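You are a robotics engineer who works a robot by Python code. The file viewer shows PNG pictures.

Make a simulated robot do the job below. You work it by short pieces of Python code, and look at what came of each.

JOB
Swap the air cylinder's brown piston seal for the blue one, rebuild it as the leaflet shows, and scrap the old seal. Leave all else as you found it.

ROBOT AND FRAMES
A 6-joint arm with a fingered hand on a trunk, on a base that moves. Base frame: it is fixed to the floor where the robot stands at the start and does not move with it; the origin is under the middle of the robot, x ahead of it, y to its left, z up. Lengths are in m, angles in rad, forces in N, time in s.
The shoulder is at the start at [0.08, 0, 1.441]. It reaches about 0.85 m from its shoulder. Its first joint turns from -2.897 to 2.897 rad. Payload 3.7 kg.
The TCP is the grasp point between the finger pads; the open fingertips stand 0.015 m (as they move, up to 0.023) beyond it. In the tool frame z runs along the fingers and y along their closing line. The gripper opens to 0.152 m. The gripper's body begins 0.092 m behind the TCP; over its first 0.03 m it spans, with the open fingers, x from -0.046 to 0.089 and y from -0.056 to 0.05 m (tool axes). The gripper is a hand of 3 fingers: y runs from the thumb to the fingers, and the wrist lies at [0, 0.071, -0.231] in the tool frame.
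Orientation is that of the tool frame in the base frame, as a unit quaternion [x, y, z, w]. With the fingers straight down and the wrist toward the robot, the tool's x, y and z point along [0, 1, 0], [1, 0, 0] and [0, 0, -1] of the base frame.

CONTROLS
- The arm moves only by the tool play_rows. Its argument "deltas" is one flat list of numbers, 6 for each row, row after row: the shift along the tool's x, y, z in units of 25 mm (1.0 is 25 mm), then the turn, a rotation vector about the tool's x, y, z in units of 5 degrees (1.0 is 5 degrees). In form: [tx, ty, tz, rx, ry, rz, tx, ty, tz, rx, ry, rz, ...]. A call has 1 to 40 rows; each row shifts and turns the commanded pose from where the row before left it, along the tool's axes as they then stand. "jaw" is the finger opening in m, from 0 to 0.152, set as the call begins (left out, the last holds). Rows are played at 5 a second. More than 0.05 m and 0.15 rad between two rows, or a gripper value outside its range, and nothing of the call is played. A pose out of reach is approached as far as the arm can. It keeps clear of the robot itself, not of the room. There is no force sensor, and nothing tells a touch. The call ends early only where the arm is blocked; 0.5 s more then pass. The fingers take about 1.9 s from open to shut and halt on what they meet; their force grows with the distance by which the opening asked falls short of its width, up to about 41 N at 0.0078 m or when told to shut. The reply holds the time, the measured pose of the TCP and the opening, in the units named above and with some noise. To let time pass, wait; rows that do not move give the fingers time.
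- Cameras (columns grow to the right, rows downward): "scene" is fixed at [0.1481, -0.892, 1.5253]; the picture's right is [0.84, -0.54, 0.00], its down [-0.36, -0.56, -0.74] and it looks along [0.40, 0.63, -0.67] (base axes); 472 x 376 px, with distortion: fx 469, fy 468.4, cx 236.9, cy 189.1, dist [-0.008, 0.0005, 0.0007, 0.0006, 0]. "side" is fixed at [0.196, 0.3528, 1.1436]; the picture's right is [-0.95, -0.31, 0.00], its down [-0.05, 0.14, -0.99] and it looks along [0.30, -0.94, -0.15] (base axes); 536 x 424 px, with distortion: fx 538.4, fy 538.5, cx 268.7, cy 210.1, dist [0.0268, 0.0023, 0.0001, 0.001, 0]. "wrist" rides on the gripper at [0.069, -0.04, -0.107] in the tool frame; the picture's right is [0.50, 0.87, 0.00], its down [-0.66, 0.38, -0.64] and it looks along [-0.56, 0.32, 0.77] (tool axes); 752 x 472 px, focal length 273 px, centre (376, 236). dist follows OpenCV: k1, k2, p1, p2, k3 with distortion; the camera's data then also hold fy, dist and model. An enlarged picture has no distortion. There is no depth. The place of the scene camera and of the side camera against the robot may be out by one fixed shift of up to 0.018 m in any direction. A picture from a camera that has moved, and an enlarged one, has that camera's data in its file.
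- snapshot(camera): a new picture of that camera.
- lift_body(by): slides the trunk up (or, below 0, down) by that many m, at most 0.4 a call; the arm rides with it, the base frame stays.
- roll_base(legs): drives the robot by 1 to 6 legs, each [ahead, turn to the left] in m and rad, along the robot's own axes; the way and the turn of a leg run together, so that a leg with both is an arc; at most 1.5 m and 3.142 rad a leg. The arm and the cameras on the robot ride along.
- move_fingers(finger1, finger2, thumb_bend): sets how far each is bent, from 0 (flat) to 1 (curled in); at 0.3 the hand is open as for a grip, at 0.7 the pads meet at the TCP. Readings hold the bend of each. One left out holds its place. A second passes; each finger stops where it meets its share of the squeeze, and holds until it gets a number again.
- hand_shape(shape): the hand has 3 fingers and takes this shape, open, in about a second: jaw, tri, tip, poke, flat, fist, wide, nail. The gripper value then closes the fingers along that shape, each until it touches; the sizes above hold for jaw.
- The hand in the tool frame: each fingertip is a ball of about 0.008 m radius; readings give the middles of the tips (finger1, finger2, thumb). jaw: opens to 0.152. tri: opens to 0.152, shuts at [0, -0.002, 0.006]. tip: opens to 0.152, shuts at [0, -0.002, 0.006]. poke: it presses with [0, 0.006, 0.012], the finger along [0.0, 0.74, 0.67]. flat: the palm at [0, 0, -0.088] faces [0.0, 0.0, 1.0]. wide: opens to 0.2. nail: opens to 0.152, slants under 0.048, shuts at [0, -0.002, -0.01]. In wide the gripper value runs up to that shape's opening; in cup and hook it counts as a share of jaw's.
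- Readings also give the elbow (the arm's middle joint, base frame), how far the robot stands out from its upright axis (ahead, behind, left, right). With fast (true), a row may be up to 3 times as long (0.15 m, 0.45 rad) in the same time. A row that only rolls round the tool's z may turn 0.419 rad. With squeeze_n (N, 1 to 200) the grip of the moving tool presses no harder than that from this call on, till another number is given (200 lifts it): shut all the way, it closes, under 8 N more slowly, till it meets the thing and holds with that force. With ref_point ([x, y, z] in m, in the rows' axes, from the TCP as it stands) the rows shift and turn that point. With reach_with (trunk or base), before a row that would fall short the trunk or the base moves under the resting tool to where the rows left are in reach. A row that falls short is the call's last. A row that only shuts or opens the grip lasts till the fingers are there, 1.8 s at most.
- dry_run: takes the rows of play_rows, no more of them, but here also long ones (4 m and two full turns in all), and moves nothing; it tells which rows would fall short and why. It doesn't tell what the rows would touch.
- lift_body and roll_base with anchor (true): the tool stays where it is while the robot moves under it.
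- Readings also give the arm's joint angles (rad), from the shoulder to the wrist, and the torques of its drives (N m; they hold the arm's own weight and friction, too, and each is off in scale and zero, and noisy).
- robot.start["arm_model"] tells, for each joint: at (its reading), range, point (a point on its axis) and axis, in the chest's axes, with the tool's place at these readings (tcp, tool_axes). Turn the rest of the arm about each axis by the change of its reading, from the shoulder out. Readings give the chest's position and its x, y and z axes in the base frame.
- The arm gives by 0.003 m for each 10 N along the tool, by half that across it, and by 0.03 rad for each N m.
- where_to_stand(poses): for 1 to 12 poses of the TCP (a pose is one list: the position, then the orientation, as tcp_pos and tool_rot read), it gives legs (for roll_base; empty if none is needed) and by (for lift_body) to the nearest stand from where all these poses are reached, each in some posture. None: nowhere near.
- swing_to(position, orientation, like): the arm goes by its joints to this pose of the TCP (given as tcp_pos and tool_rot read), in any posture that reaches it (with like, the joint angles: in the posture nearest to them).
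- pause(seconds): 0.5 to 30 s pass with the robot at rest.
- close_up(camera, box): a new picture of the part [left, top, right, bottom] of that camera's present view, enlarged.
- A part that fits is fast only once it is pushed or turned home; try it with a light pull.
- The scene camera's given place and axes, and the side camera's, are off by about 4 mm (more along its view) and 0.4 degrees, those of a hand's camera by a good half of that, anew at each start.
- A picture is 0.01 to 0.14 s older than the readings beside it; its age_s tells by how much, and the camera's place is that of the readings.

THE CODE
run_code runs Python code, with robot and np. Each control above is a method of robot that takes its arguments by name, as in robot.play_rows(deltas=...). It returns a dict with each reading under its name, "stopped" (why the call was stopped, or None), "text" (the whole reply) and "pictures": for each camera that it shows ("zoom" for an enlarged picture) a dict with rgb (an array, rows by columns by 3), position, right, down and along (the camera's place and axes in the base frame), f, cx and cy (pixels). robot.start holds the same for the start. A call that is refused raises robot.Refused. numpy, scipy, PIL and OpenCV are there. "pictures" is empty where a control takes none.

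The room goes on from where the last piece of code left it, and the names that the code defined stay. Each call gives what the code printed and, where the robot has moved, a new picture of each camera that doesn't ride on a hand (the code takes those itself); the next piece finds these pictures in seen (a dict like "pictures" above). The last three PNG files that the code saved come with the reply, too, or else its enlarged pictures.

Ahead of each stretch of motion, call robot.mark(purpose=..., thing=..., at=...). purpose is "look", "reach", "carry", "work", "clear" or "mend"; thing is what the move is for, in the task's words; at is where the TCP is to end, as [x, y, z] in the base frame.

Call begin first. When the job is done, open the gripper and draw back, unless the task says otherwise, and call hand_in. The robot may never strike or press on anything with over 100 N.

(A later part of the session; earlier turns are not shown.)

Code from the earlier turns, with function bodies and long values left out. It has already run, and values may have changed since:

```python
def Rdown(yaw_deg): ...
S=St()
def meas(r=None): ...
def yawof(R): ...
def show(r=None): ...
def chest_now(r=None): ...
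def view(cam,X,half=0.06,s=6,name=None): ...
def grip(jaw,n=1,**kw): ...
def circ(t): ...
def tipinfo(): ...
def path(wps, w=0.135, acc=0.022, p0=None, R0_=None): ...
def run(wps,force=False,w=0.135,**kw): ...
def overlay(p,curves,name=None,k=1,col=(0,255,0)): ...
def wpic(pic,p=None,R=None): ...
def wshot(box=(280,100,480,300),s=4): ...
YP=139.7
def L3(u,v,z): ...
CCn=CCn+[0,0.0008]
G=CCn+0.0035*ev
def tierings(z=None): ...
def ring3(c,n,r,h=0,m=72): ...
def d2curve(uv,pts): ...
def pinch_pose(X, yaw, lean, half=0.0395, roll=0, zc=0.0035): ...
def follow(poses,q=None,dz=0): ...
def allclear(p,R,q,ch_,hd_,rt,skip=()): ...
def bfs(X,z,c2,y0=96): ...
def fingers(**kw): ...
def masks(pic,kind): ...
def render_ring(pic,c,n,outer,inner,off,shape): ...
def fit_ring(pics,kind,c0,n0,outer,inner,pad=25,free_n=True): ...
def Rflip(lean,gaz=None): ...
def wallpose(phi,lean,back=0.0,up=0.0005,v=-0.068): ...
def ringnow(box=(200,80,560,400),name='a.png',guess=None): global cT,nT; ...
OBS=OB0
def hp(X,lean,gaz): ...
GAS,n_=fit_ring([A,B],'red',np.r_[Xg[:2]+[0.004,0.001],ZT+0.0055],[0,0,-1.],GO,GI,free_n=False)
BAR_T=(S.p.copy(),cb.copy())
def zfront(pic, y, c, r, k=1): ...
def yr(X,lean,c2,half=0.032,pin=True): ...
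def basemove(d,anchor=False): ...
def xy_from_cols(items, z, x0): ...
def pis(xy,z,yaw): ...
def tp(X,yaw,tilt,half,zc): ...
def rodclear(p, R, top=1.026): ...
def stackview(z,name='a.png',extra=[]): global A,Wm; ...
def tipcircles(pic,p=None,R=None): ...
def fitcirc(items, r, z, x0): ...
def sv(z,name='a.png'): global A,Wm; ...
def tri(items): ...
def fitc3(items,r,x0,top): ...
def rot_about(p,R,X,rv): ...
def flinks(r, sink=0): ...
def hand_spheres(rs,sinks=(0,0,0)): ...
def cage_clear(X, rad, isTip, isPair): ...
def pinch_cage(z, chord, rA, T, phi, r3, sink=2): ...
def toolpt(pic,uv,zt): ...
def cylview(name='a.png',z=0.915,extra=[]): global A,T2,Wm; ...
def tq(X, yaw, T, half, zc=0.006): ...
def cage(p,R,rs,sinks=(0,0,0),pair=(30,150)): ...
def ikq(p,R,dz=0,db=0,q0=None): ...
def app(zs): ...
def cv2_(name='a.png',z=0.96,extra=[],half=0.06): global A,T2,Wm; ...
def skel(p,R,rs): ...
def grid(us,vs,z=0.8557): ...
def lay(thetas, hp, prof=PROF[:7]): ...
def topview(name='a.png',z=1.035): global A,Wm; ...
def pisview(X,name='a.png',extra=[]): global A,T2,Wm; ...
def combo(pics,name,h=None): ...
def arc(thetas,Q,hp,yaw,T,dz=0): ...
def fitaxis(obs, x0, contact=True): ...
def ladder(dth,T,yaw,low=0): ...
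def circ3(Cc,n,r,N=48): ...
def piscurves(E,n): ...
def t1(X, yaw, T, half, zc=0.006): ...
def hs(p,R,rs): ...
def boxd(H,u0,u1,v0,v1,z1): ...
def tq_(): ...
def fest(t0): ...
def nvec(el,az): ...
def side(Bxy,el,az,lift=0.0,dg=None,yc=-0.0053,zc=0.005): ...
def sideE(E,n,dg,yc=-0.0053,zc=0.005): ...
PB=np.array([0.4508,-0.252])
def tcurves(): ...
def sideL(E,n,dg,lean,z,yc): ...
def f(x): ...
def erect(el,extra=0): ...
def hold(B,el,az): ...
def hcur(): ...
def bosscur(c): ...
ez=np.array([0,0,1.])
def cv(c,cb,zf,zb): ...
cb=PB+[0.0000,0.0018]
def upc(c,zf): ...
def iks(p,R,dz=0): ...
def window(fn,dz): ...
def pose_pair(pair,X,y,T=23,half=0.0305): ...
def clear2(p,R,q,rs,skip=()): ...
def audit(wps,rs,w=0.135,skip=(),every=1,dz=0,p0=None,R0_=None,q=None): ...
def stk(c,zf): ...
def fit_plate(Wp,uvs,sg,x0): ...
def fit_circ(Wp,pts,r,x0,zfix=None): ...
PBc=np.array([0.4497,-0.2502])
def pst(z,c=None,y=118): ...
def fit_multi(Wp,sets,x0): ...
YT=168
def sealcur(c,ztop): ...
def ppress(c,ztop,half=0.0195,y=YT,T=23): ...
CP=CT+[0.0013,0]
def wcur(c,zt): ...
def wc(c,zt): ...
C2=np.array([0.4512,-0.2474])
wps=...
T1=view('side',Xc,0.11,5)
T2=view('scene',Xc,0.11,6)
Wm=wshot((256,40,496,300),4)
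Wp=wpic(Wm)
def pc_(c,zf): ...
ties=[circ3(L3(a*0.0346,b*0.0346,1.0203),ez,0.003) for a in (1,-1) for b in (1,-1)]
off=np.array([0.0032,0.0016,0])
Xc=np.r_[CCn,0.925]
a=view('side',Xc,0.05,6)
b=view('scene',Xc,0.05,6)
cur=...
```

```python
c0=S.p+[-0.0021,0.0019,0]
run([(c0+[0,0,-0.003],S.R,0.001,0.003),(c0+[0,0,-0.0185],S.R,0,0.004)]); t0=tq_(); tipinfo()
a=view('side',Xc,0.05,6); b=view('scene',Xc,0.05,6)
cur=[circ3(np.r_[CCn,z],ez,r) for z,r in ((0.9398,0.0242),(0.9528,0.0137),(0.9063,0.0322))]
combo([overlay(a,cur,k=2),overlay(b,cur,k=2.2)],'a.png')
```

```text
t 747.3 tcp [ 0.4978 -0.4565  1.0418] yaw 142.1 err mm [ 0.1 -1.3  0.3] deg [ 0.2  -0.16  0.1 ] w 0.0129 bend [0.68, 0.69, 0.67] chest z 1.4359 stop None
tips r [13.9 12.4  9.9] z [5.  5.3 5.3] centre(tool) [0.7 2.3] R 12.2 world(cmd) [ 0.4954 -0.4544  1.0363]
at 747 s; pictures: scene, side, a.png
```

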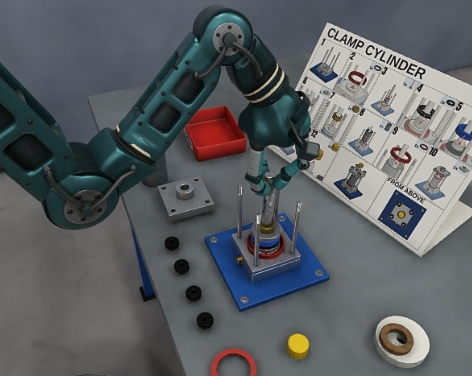

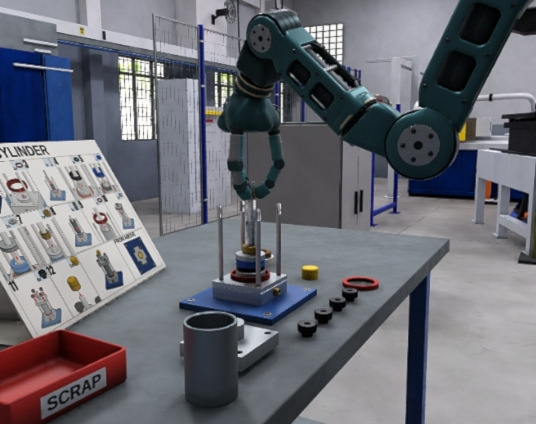

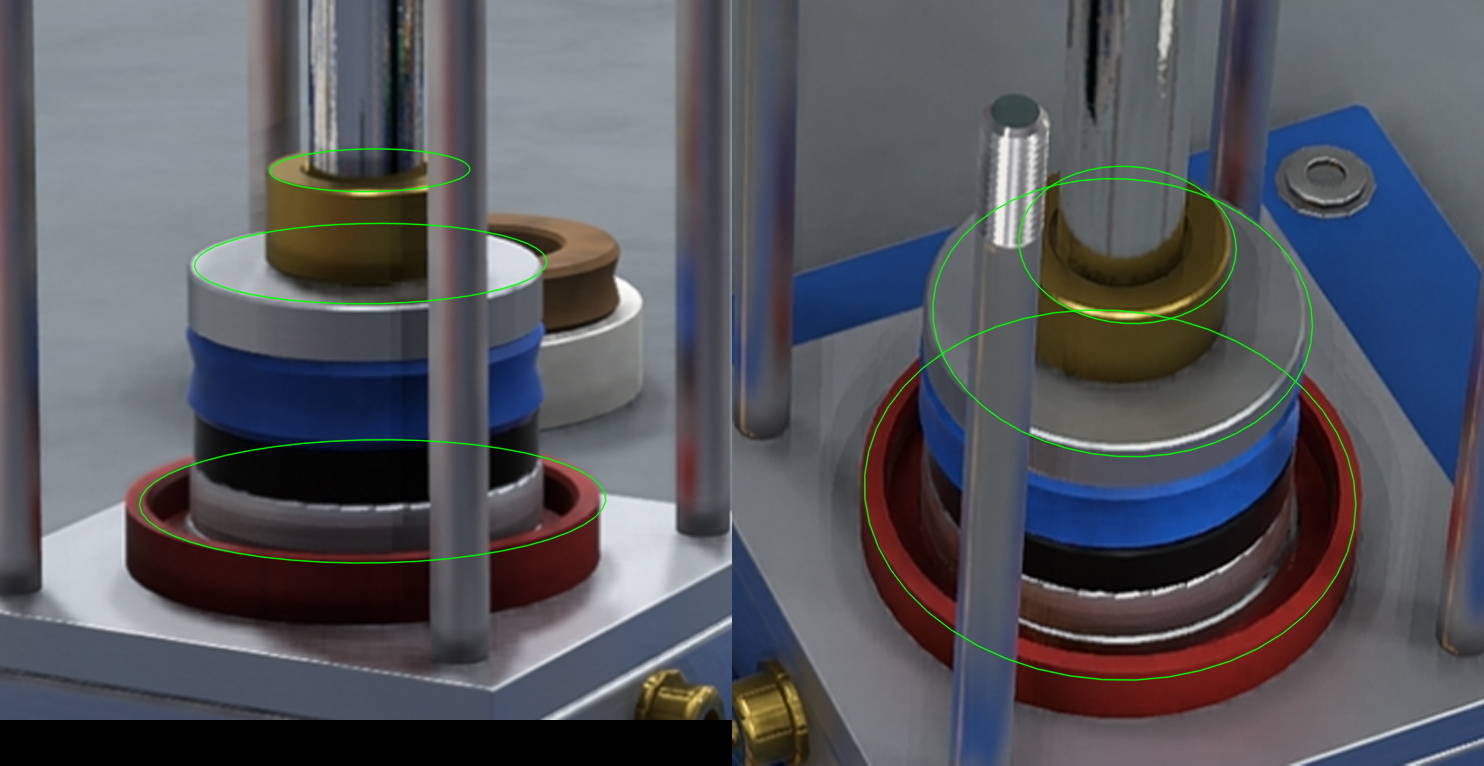

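```python
robot.mark(purpose='work',thing='piston',at=S.p.tolist())
ps=S.p.copy(); a0=a
run([(ps+[0,0,-0.007],S.R,0,0.003)],squeeze_n=41); print('press',fest(t0).round(1)); tipinfo()
run([(ps+[0,0,0.005],S.R,0,0.004)]); print('pull',fest(t0).round(1)); tipinfo()
a=view('side',Xc,0.05,6); combo([overlay(a0,cur,k=2),overlay(a,cur,k=2)],'a.png')
```

```text
t 748.1 tcp [ 0.498  -0.4562  1.0405] yaw 142.1 err mm [ 0.3 -1.   6. ] deg [ 0.15 -0.57  0.1 ] w 0.0137 bend [0.68, 0.69, 0.67] chest z 1.4364 stop None
press [-2.1 -0.2 -8.1]
tips r [13.9 12.2 11.3] z [5.  4.8 4.1] centre(tool) [1.  1.2] R 12.5 world(cmd) [ 0.4962 -0.4553  1.0299]
t 749.7 tcp [ 0.4979 -0.4553  1.0452] yaw 142.2 err mm [ 0.2 -0.1 -1.3] deg [ 0.15 -0.05  0.21] w 0.0137 bend [0.68, 0.69, 0.67] chest z 1.4341 stop None
pull [ 1.5 -0.8  2.4]
tips r [13.9 12.2 11.3] z [5.  4.8 4.1] centre(tool) [1.  1.2] R 12.5 world(cmd) [ 0.4962 -0.4553  1.0419]
at 750 s; pictures: scene, side, a.png
```

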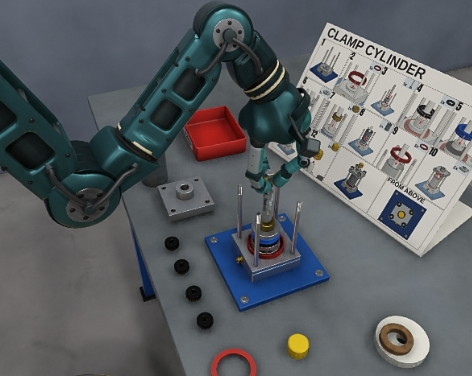

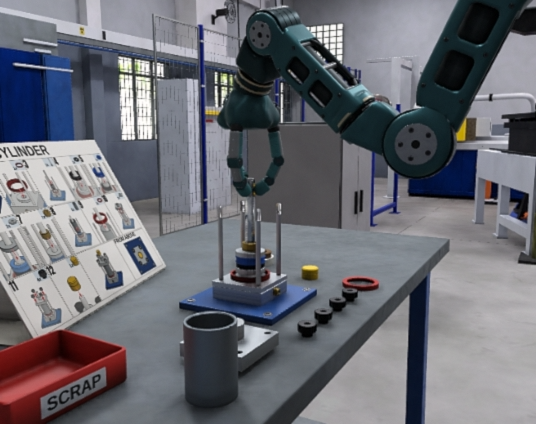

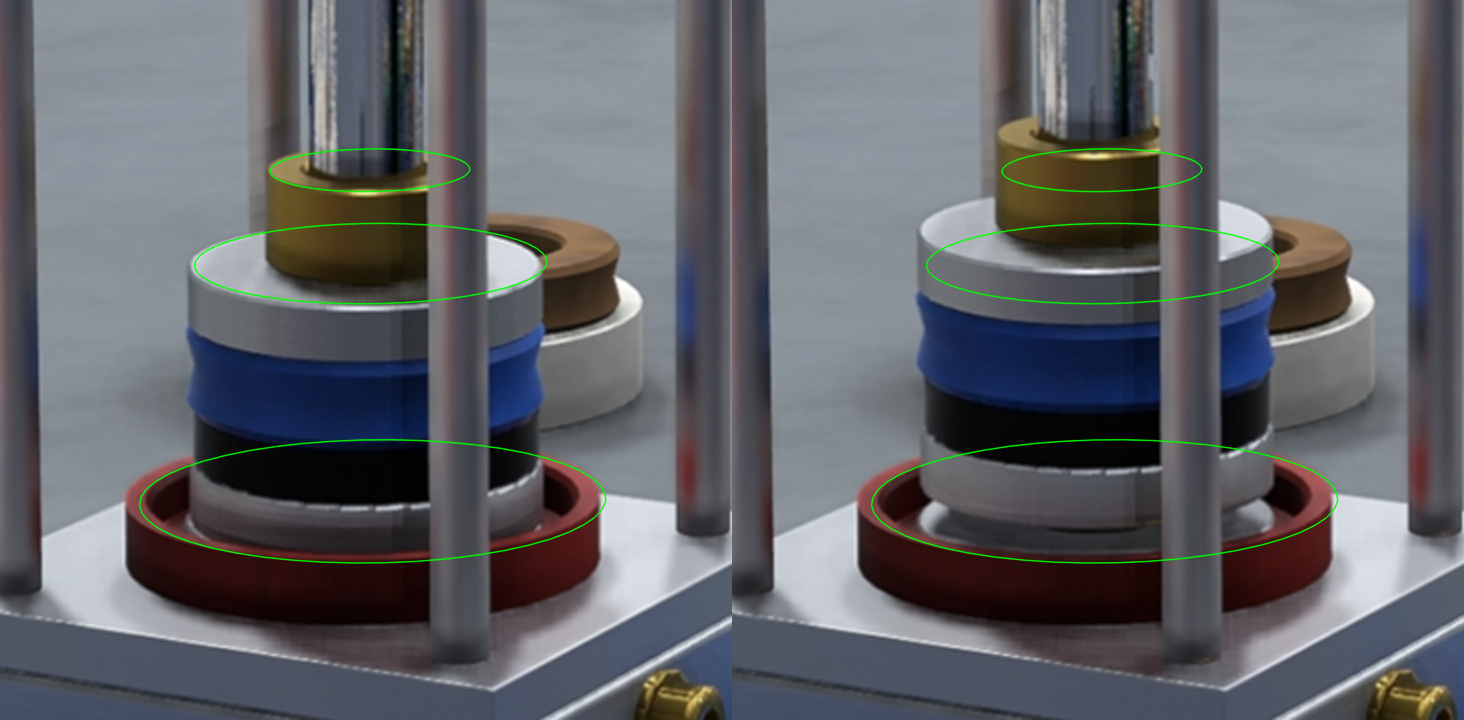

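```python
for p,R,r in S.log:
    if 440<r['time_s']<521 and np.linalg.norm(p[:2]-CCn)<0.012: print(r['time_s'],p.round(4),'err z %.1f'%((r['tcp_pos'][2]-p[2])*1000),r['gripper_width'],np.round(r['joint torques'],1))
run([(ps+[0,0,-0.002],S.R,0.001,0.004),(ps+[0,0,-0.012],S.R,0,0.003)]); print('press',fest(t0).round(1),tq_(),t0); tipinfo()
```

```text
442.9 [ 0.4966 -0.4595  1.045 ] err z -1.2 0.0434 [ 0.1 14.8  0.3  5.6 -0.4  0.6  0.2]
443.9 [ 0.4966 -0.4587  1.0222] err z -0.3 0.0434 [ 0.4 15.   0.1  5.1 -0.3  0.7  0.1]
445.0 [ 0.4966 -0.4587  1.0222] err z -2.0 0.0325 [ 0.4 15.2 -0.1  5.8 -0.2  0.8  0.2]
447.3 [ 0.4972 -0.459   1.1122] err z 0.7 0.0329 [ 0.4 18.6  0.1  6.3 -0.4  1.   0.1]
455.9 [ 0.4973 -0.4553  1.04  ] err z -0.4 0.0728 [ 0.  15.9 -0.3  5.5 -0.4  0.7  0.2]
457.3 [ 0.4973 -0.4553  0.9912] err z -1.5 0.0728 [ 0.4 14.7 -0.1  5.7 -0.3  0.6  0.2]
458.2 [ 0.4973 -0.4553  0.9912] err z -2.6 0.0664 [ 0.3 14.6 -0.1  5.4 -0.3  0.5  0.1]
459.2 [ 0.4973 -0.4553  1.0112] err z -0.5 0.0637 [ 0.2 15.4 -0.2  5.4 -0.3  0.5  0.1]
487.9 [ 0.4973 -0.4553  1.04  ] err z -0.2 0.0656 [ 0.3 14.8 -0.1  5.7 -0.3  0.6  0.1]
489.3 [ 0.4973 -0.4553  0.9775] err z -2.6 0.0656 [ 0.7 14.7  0.   5.6 -0.3  0.6  0.1]
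490.4 [ 0.4973 -0.4553  0.9775] err z -2.2 0.0594 [ 0.4 15.3 -0.2  5.5 -0.4  0.5  0.1]
492.5 [ 0.4973 -0.4553  1.0475] err z -2.0 0.0552 [-0.  16.5 -0.1  5.8 -0.3  0.6  0.1]
505.9 [ 0.4966 -0.4587  1.088 ] err z -1.3 0.0309 [ 0.5 12.  -0.2  4.2 -0.2  0.6  0.1]
507.0 [ 0.4964 -0.4578  1.048 ] err z -2.5 0.0309 [ 0.7 10.7 -0.1  4.4 -0.2  0.7  0.2]
508.3 [ 0.4964 -0.4578  1.048 ] err z -2.6 0.0099 [ 0.3 10.8 -0.1  4.3 -0.2  0.7  0.1]
509.7 [ 0.4964 -0.4578  1.086 ] err z -3.0 0.0102 [ 0.8 13.4 -0.3  4.6 -0.3  0.8  0.1]
t 751.1 tcp [ 0.4987 -0.4568  1.039 ] yaw 142.1 err mm [ 1.  -1.6  9.5] deg [ 0.09 -0.98  0.1 ] w 0.014 bend [0.68, 0.69, 0.67] chest z 1.4358 stop None
press [ -2.9   2.1 -18.9] [-0.44  1.85 -0.1  -0.4   0.49 -1.01  0.16] [ 0.18 10.65 -0.17  5.09 -0.24  0.86  0.17]
tips r [14.6 11.6 11.3] z [3.7 3.9 4.1] centre(tool) [1.6 1.2] R 12.6 world(cmd) [ 0.4958 -0.4558  1.0256]
at 751 s; pictures: scene, side
```

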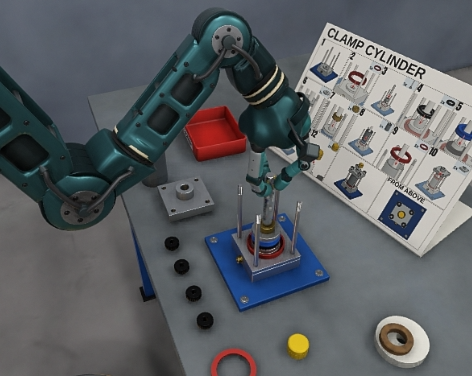

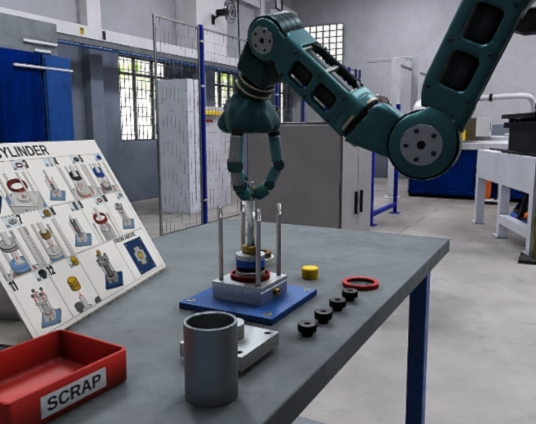

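```python
run([(ps+[0,0,0.0025],S.R,0,0.005)]); print('pull',fest(t0).round(1))
a=view('side',Xc,0.05,6); combo([overlay(a0,cur,k=2),overlay(a,cur,k=2)],'a.png')
```

```text
t 752.1 tcp [ 0.4978 -0.4562  1.0415] yaw 142.1 err mm [ 0.1 -1.  -2.5] deg [ 0.41 -0.06  0.1 ] w 0.0139 bend [0.68, 0.69, 0.67] chest z 1.4353 stop None
pull [1.1 0.5 2.6]
at 752 s; pictures: scene, side, a.png
```

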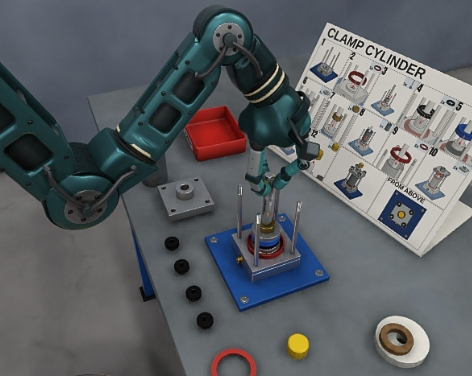

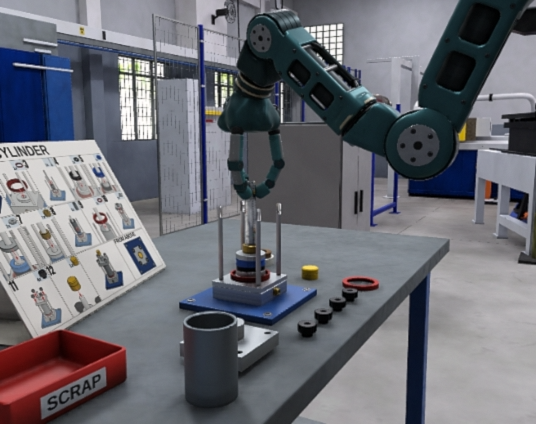

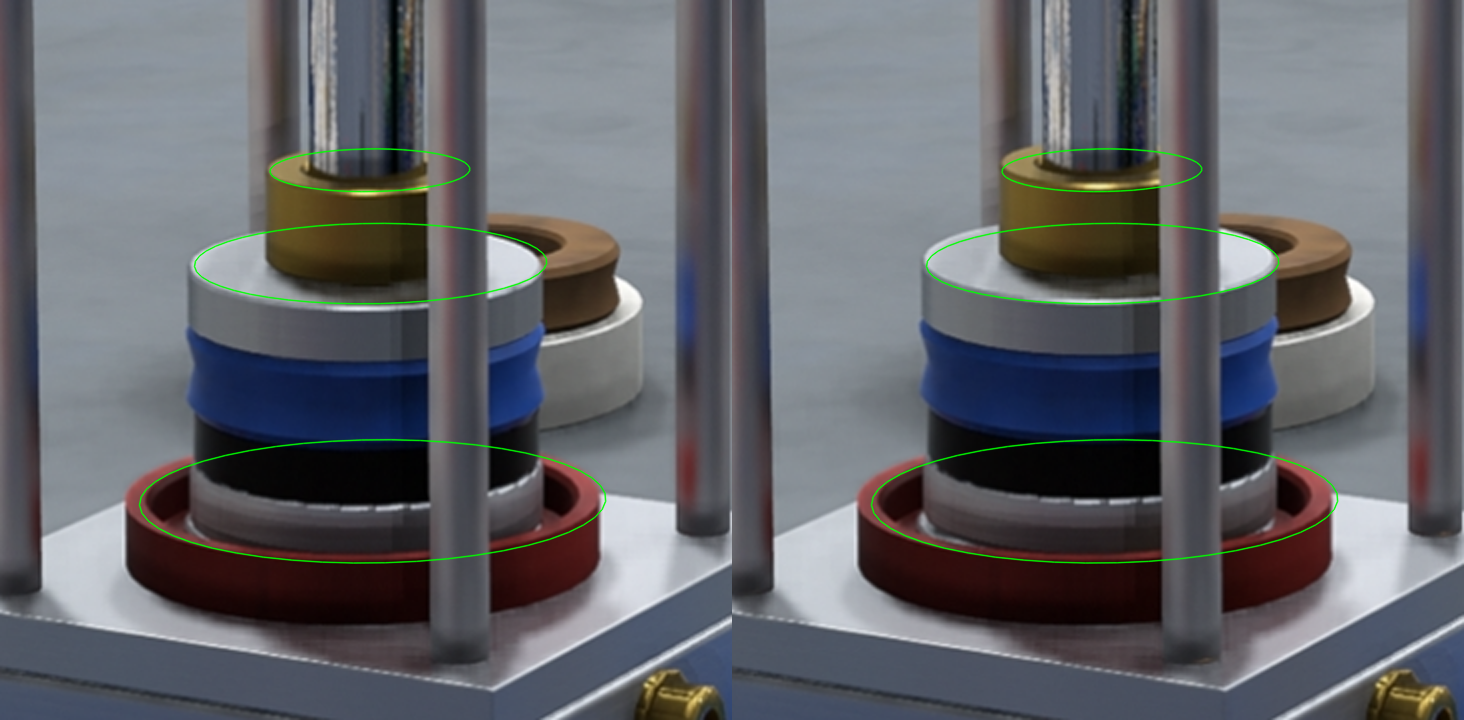

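```python
print(BAR_T, YP, G, GAS)
run([(ps+[0,0,-0.002],S.R,0,0.004)])
robot.mark(purpose='clear',thing='piston',at=(ps+[0,0,0.045]).tolist())
grip(0.04,n=2)
run([(ps+[0,0,0.045],S.R,0,0.02)],jaw=0.074)
a=view('side',Xc,0.05,6); b=view('scene',Xc,0.05,6); combo([overlay(a,cur,k=2),overlay(b,cur,k=2.2)],'a.png')
print({k:v for k,v in S.r.items() if 'base' in k})
```

```text
(array([ 0.42855361, -0.14037351,  0.9295    ]), array([ 0.43098009, -0.14654059])) 139.7 [ 0.49727021 -0.45528721] [ 0.33598907 -0.60407894  0.8607251 ]
t 752.8 tcp [ 0.4981 -0.4562  1.0402] yaw 142.1 err mm [ 0.4 -1.   0.7] deg [ 0.1  -0.21  0.05] w 0.0139 bend [0.68, 0.69, 0.67] chest z 1.4365 stop None
t 754.4 tcp [ 0.4965 -0.4565  1.0376] yaw 142.1 err mm [-1.2 -1.3 -1.9] deg [ 0.2  -0.16  0.05] w 0.0409 bend [0.59, 0.59, 0.59] chest z 1.4364 stop None
t 755.6 tcp [ 0.497  -0.4554  1.0852] yaw 142.1 err mm [-0.7 -0.2 -1.3] deg [ 0.2  -0.16  0.05] w 0.0732 bend [0.51, 0.51, 0.51] chest z 1.4364 stop None
{}
at 756 s; pictures: scene, side, a.png
```

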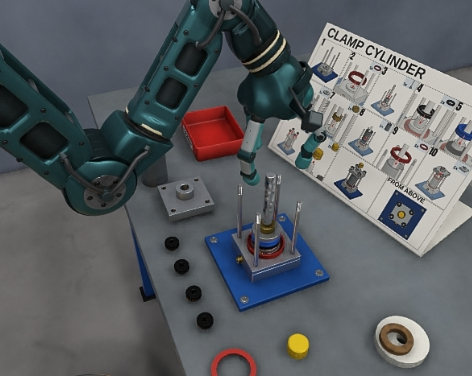

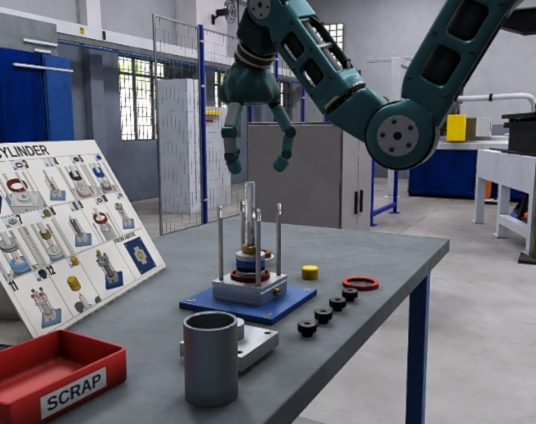

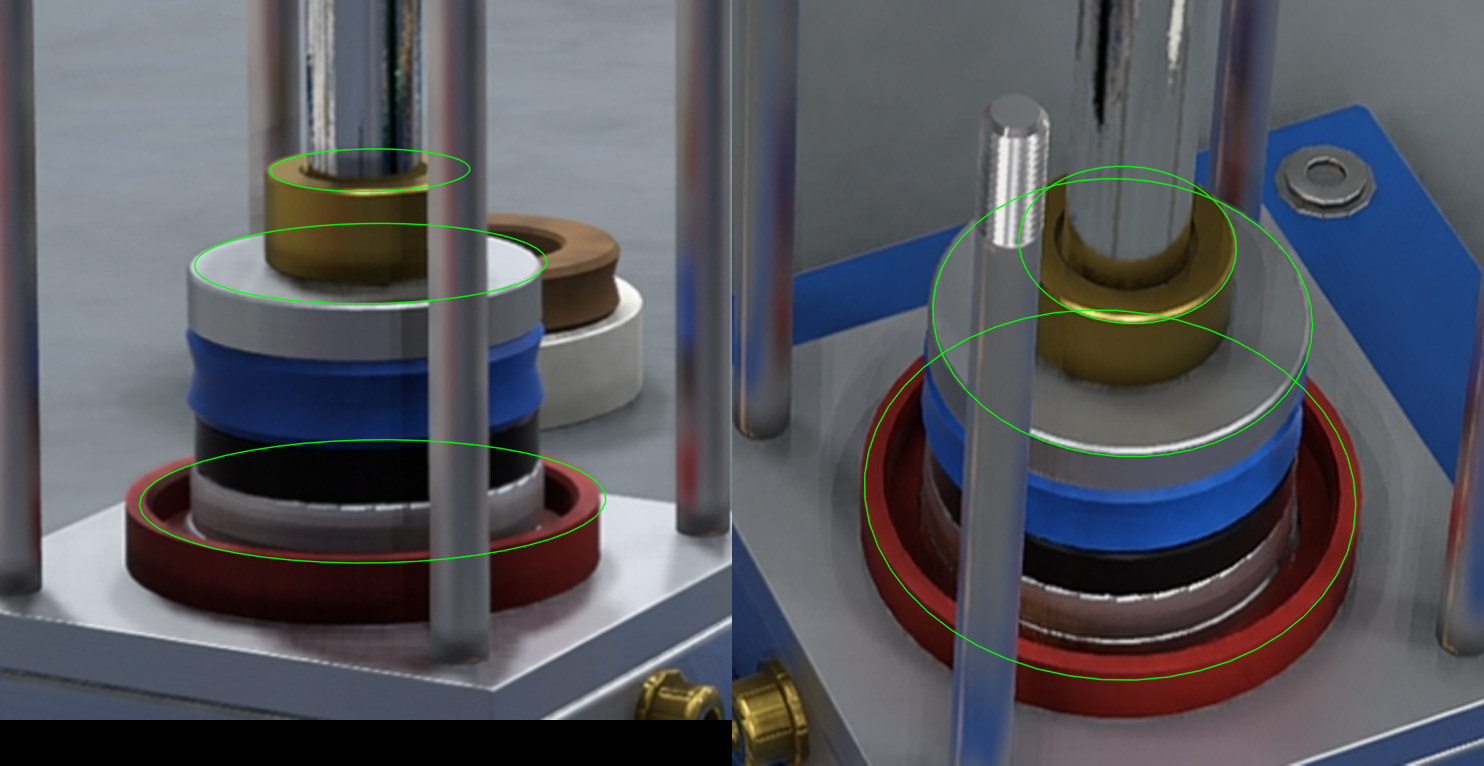

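```python
for p,R,r in S.log:
    if 487<r['time_s']<503:
        t=np.array(r['fingertips']); c,rr=circ(t); print(r['time_s'],p.round(4),round(yawof(R),1),r['gripper_width'],'r',(np.linalg.norm(t[:,:2],axis=1)*1000).round(1),'z',(t[:,2]*1000).round(1),'c',(c*1000).round(1),round(rr*1000,1),r.get('robot x, y, heading'))
for z in (0.9775,0.983):
  for off in (0,0.002,0.0035,0.005):
    p=L3(0,off,z); rs=(36+off*500,36-off*1000,36+off*500)
    print(z,off,cage(p,Rdown(YP),rs)['tie'],cage(p,Rdown(YP),tuple(x+4 for x in rs))['tie'])
print(S.r['robot x, y, heading'])
```

```text
487.9 [ 0.4973 -0.4553  1.04  ] 139.7 0.0656 r [40.2 40.2 40.8] z [5.3 5.3 5.8] c [-0.  -0.4] 40.4 [-0.1171, -0.3201, -0.318]
489.3 [ 0.4973 -0.4553  0.9775] 139.7 0.0656 r [40.2 40.2 40.8] z [5.3 5.3 5.8] c [-0.  -0.4] 40.4 [-0.1171, -0.3201, -0.318]
490.4 [ 0.4973 -0.4553  0.9775] 139.7 0.0594 r [37.5 29.9 40.8] z [6.3 5.7 5.8] c [ 4.8 -4.7] 36.4 [-0.1171, -0.3201, -0.318]
492.5 [ 0.4973 -0.4553  1.0475] 139.7 0.0552 r [35.2 28.2 38.9] z [6.3 5.7 5.8] c [ 4.4 -4.7] 34.4 [-0.1171, -0.3201, -0.318]
497.4 [ 0.4286 -0.1404  0.9325] 149.7 0.0556 r [34.4 27.7 38.9] z [5.5 5.6 5.8] c [ 4.1 -5.2] 33.9 [-0.1171, -0.3201, -0.318]
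498.1 [ 0.4286 -0.1404  0.9295] 149.7 0.0556 r [34.4 27.7 38.9] z [5.5 5.6 5.8] c [ 4.1 -5.2] 33.9 [-0.1171, -0.3201, -0.318]
500.8 [ 0.4086 -0.2004  1.1   ] 150.0 0.076 r [46.3 46.8 45.9] z [5.7 5.8 6.5] c [-0.3  0.4] 46.3 [-0.1171, -0.3201, -0.318]
0.9775 0 -0.6 -0.6
0.9775 0.002 1.1 1.1
0.9775 0.0035 2.4 2.4
0.9775 0.005 3.6 3.7
0.983 0 -0.6 -0.6
0.983 0.002 1.1 1.1
0.983 0.0035 2.4 2.4
0.983 0.005 3.6 3.7
[0.0296, -0.3665, -0.318]
at 756 s; pictures: none, as the robot has not moved
```

```python
robot.mark(purpose='reach',thing='barrel',at=[0.4305,-0.142,0.931])
basemove(-0.152)
z0=chest_now()[0][2]; r=robot.lift_body(by=0.04); S.r=r; S.p=S.p+[0,0,0.04]; show(); ch,hd=chest_now(); print(ch,hd)
pm,Rm=meas(); S.p=pm+np.array([0.0005,0.0005,0.001]); S.R=Rdown(yawof(Rm))
BB=np.array(BAR_T[1]); YBa=150; eb=nvec(0,YBa-60)[:2]
OBS['rod']=(CCn,0.008,1.058); OBS['plate']=(PB,0.061,0.9); OBS['barrel']=(BB,0.028,0.938)
wps=[(np.r_[BB+eb*0.0045+[-0.01,-0.04],1.04],Rdown(YBa),0.05,0.04),(np.r_[BB+eb*0.0045,0.985],Rdown(YBa),0.01,0.02),(np.r_[BB+eb*0.0045,0.962],Rdown(YBa),0,0.012)]
Q=audit(wps,(45,45,45))
run(wps)
Wm=wshot((276,80,476,300),4); Wp=wpic(Wm)
def bcur(c,zt): return [circ3(np.r_[c,zt+h],ez,r) for h,r in ((0,0.028),(0,0.025),(-0.082,0.028))]
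overlay(Wp,bcur(BB,0.9377),'b.png'); a=view('side',np.r_[BB,0.93],0.08,4); overlay(a,bcur(BB,0.9377),'a.png')
```

```text
t 757.6 tcp [ 0.3509 -0.4095  1.085 ] yaw 142.0 err mm [-0.7 -0.2 -1.3] deg [ 0.2  -0.16  0.05] w 0.0733 bend [0.51, 0.51, 0.51] chest z 1.4349 stop None
[-0.1184, -0.3168, -0.329]
t 758.7 tcp [ 0.3512 -0.4076  1.1251] yaw 142.0 err mm [-0.4  1.7 -1.2] deg [ 0.15 -0.05  0.05] w 0.0733 bend [0.51, 0.51, 0.51] chest z 1.4754 stop None
[-0.1185 -0.3178  1.4754] -0.3204540304417144
12 rows cyl91 cyl86 cyl90 cyl106 barr113 barr96 barr80 barr64 barr49 barr36 barr24 barr15
q range [-0.84  0.36  0.    1.07 -0.61 -1.84 -2.72] [-0.34  0.57  0.    2.09 -0.42 -1.3  -2.03] max step 0.13
t 761.5 tcp [ 0.4309 -0.1437  0.9623] yaw 149.8 err mm [-0.1 -1.7  0.3] deg [ 0.47 -0.13 -0.16] w 0.0733 bend [0.51, 0.51, 0.51] chest z 1.4754 stop None
at 762 s; pictures: scene, side, b.png, a.png
```

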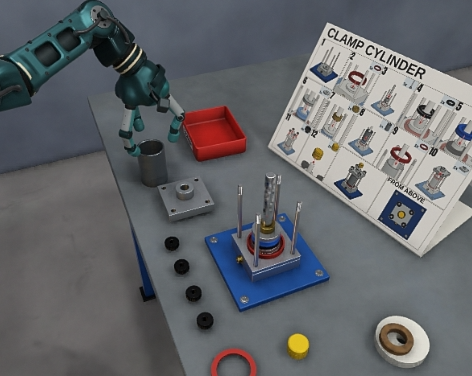

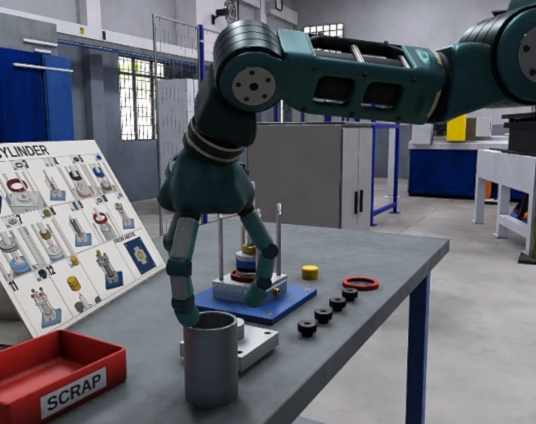

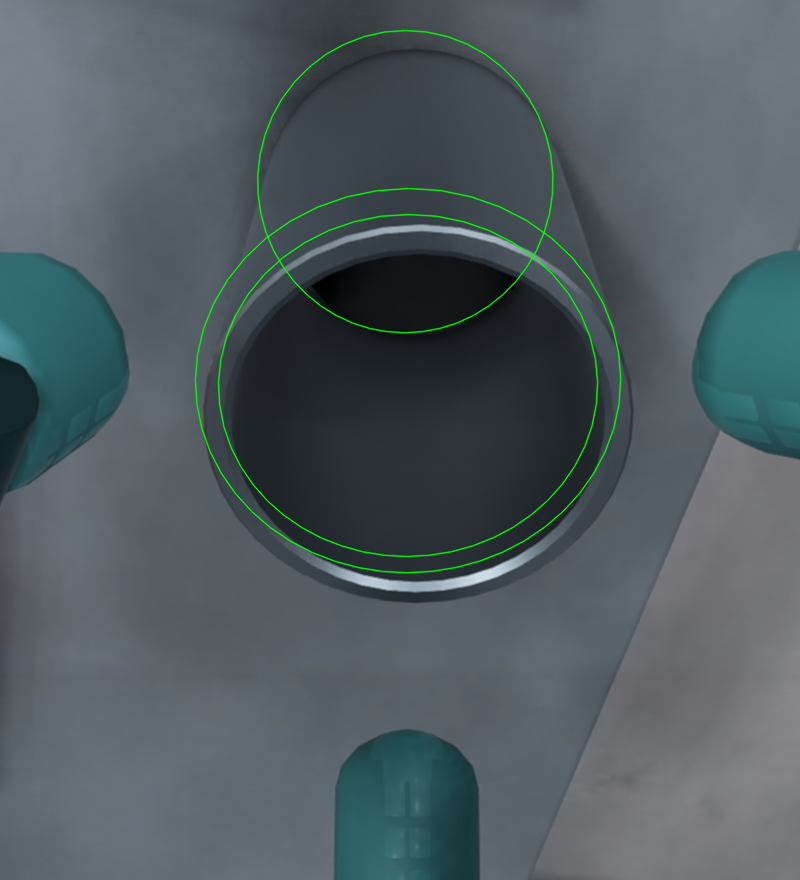

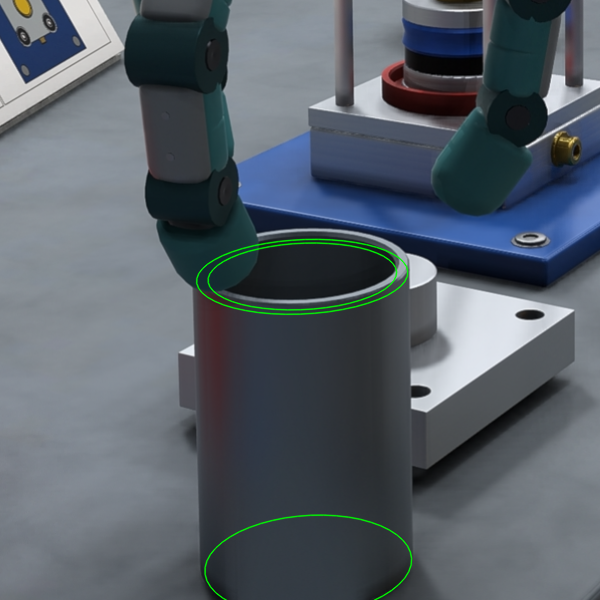

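```python
x=fit_multi(Wp,[([(204,410),(418,225),(632,410),(415,602),(262,283),(572,283),(260,540),(570,543)],0.0283,-0.0005),([(410,49),(330,73),(492,71)],0.0283,-0.083)],[430,-143,940])
BB=x[:2]; zb=x[2]
pg=np.r_[BB+eb*0.0042,zb-0.007]; print(pg,(pg-S.p).round(4))
run([(np.r_[pg[:2],0.957],Rdown(YBa),0.002,0.004),(pg,Rdown(YBa),0,0.009)],jaw=0.072)
grip(0.04,n=2,squeeze_n=16); tipinfo()
Wm=wshot((276,80,476,320),4); Wp=wpic(Wm); overlay(Wp,bcur(BB,zb),'b.png')
```

```text
fit [ 429.7 -143.2  940.7] [1.2 3.5 0.3 0.7 0.9 3.5 1.5 0.6 2.8 3.3 3.4]
[ 0.42969234 -0.13903452  0.93367145] [-0.0013  0.003  -0.0283]
t 762.9 tcp [ 0.4307 -0.1388  0.9347] yaw 149.8 err mm [1.  0.2 1. ] deg [ 0.47 -0.13 -0.16] w 0.0721 bend [0.51, 0.51, 0.51] chest z 1.4754 stop None
t 764.2 tcp [ 0.4297 -0.1409  0.9327] yaw 149.8 err mm [ 0.  -1.9 -1. ] deg [ 0.47 -0.13 -0.16] w 0.0551 bend [0.56, 0.58, 0.55] chest z 1.4754 stop None
tips r [36.2 32.6 35.8] z [6.3 5.1 5.4] centre(tool) [ 2.1 -1. ] R 34.9 world(cmd) [ 0.4294 -0.1414  0.9281]
at 764 s; pictures: scene, side, b.png
```

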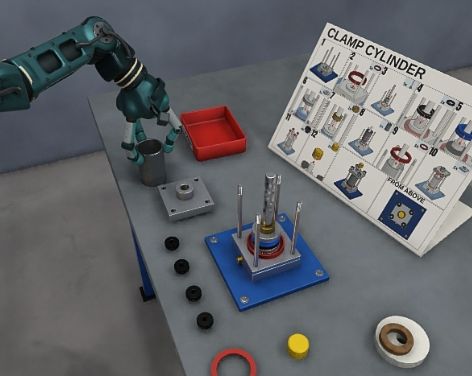

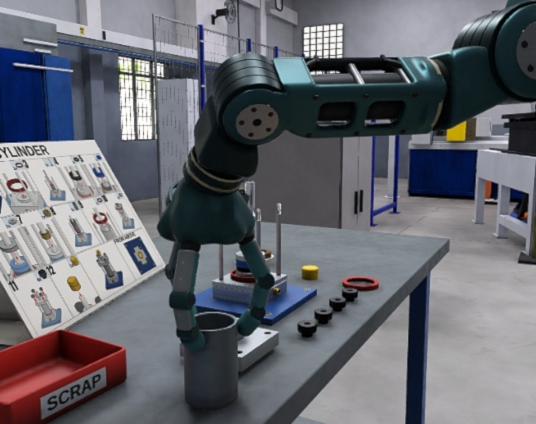

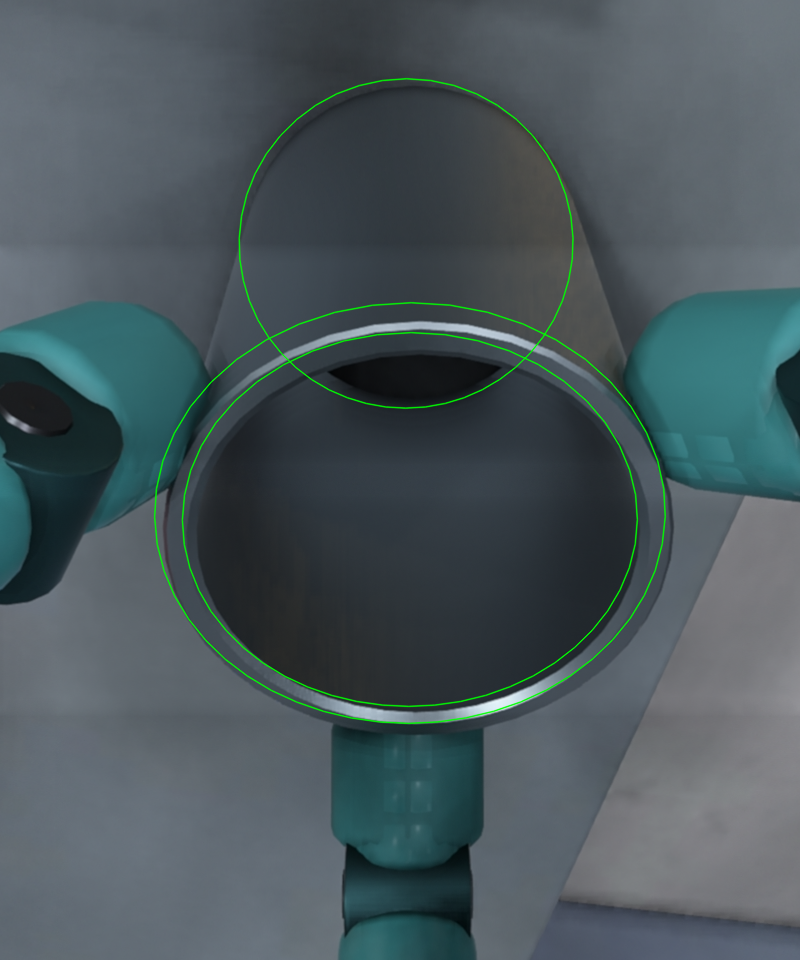

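```python
OBS.pop('barrel'); ct=np.array([0.0022,-0.0012,0]); RY=Rdown(YP)
Gc=CCn+np.array([0.0003,0.0005])-(RY@ct)[:2]
robot.mark(purpose='carry',thing='barrel',at=[Gc[0],Gc[1],0.979])
wps=[(np.r_[S.p[:2],1.02],Rdown(YBa),0.04,0.025),(np.array([0.465,-0.29,1.165]),Rdown(146),0.06,0.04),(np.r_[Gc,1.165],RY,0.014,0.035),(np.r_[Gc,1.038],RY,0,0.022)]
Q=audit(wps,(36,33,36))
pl=path(wps); print(np.array([np.r_[np.linalg.norm(p[:2]-CCn),p[2]-0.076] for p,R in pl[10:19]]).round(3).tolist())
run(wps); tipinfo()
Xc=np.r_[CCn,0.98]
T1=view('side',Xc,0.08,6); T2=view('scene',Xc,0.08,6); Wm=wshot((226,60,526,360),3); Wp=wpic(Wm)
cur=bcur(CCn,S.p[2]+0.0075)+[circ3(np.r_[CCn,0.9398],ez,0.0242)]+ties
combo([overlay(T1,cur,k=1.5),overlay(T2,cur,k=1.6)],'a.png'); overlay(Wp,cur,'b.png')
```

```text
20 rows plat49 plat69 plat92 plat116 plat142 plat168 cyl155 cyl147 cyl141 cyl135 rod116 rod101 rod94 rod92 rod72 rod53 rod35 rod21 rod18 cyl2
q range [-0.85  0.57  0.    1.03 -0.62 -1.76 -2.7 ] [-0.19  0.78  0.    1.62 -0.35 -1.28 -2.  ] max step 0.1
[[0.105, 1.089], [0.072, 1.089], [0.038, 1.089], [0.007, 1.086], [0.003, 1.065], [0.003, 1.044], [0.003, 1.023], [0.003, 1.002], [0.003, 0.981]]
t 768.7 tcp [ 0.4989 -0.4555  1.0358] yaw 139.9 err mm [ 1.5  0.3 -2.2] deg [ 0.19 -0.42  0.2 ] w 0.0554 bend [0.56, 0.58, 0.55] chest z 1.4754 stop None
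tips r [35.5 32.6 33.8] z [6.  5.1 4.9] centre(tool) [1.7 0.1] R 34.0 world(cmd) [ 0.4963 -0.457   1.0327]
at 769 s; pictures: scene, side, a.png, b.png
```

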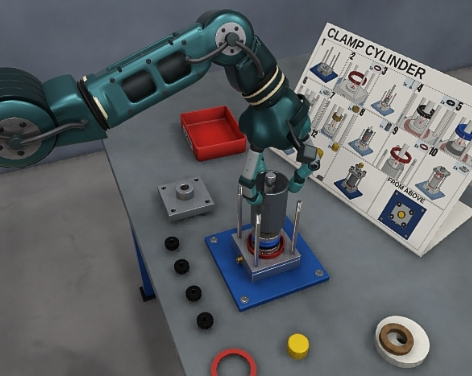

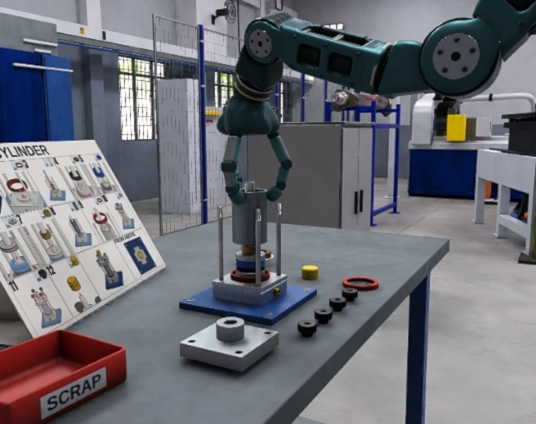

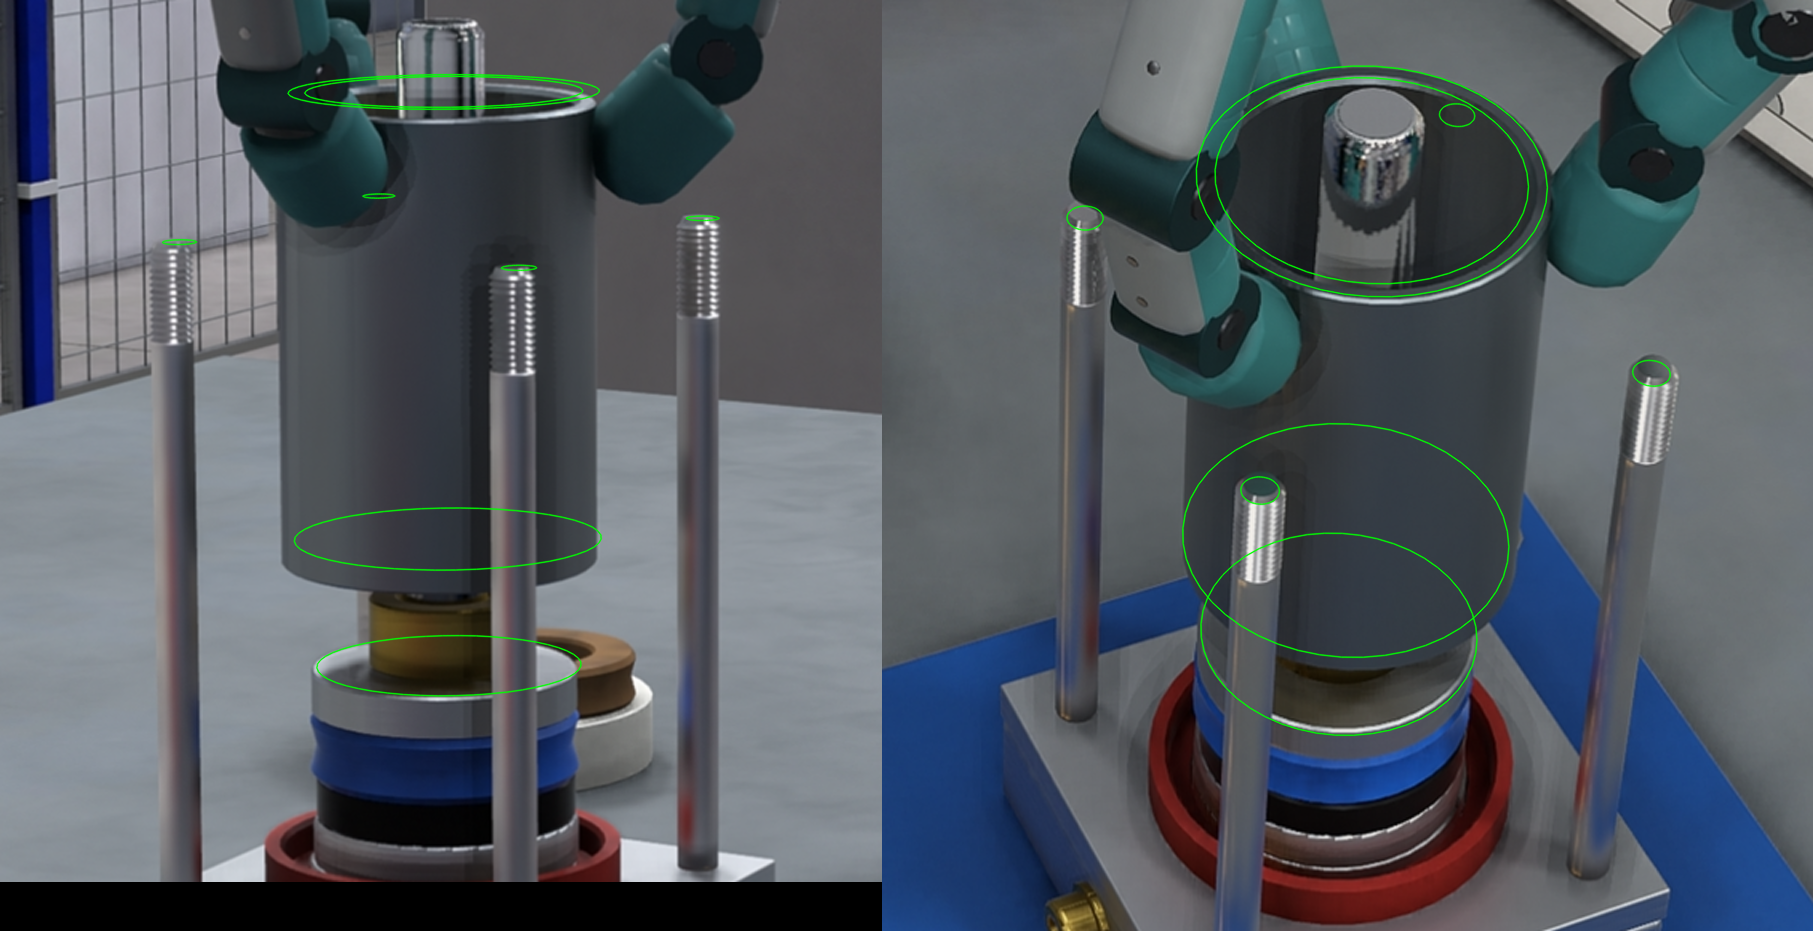

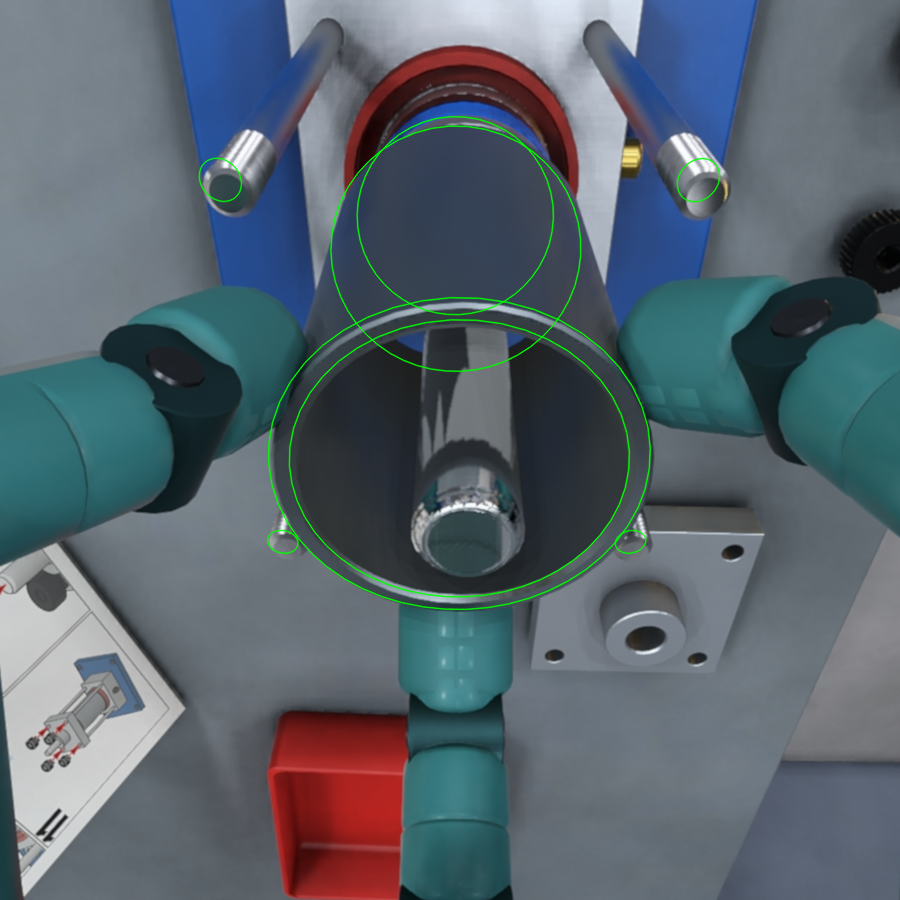

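```python
Xc=np.r_[CCn,0.945]
a=view('side',Xc,0.045,6); b=view('scene',Xc,0.045,6)
CAMC=CCn+np.array([0.0005,0.0006])
def cc(cB): return [circ3(np.r_[cB,0.9595],ez,0.0289),circ3(np.r_[CAMC,0.9395],ez,0.0242),circ3(np.r_[CAMC,0.9063],ez,0.0326)]
cB=CAMC+np.array([0.0012,-0.0008])
combo([overlay(a,cc(cB),k=2.6),overlay(b,cc(cB),k=3)],'a.png')
```

```text
at 769 s; pictures: a.png
```

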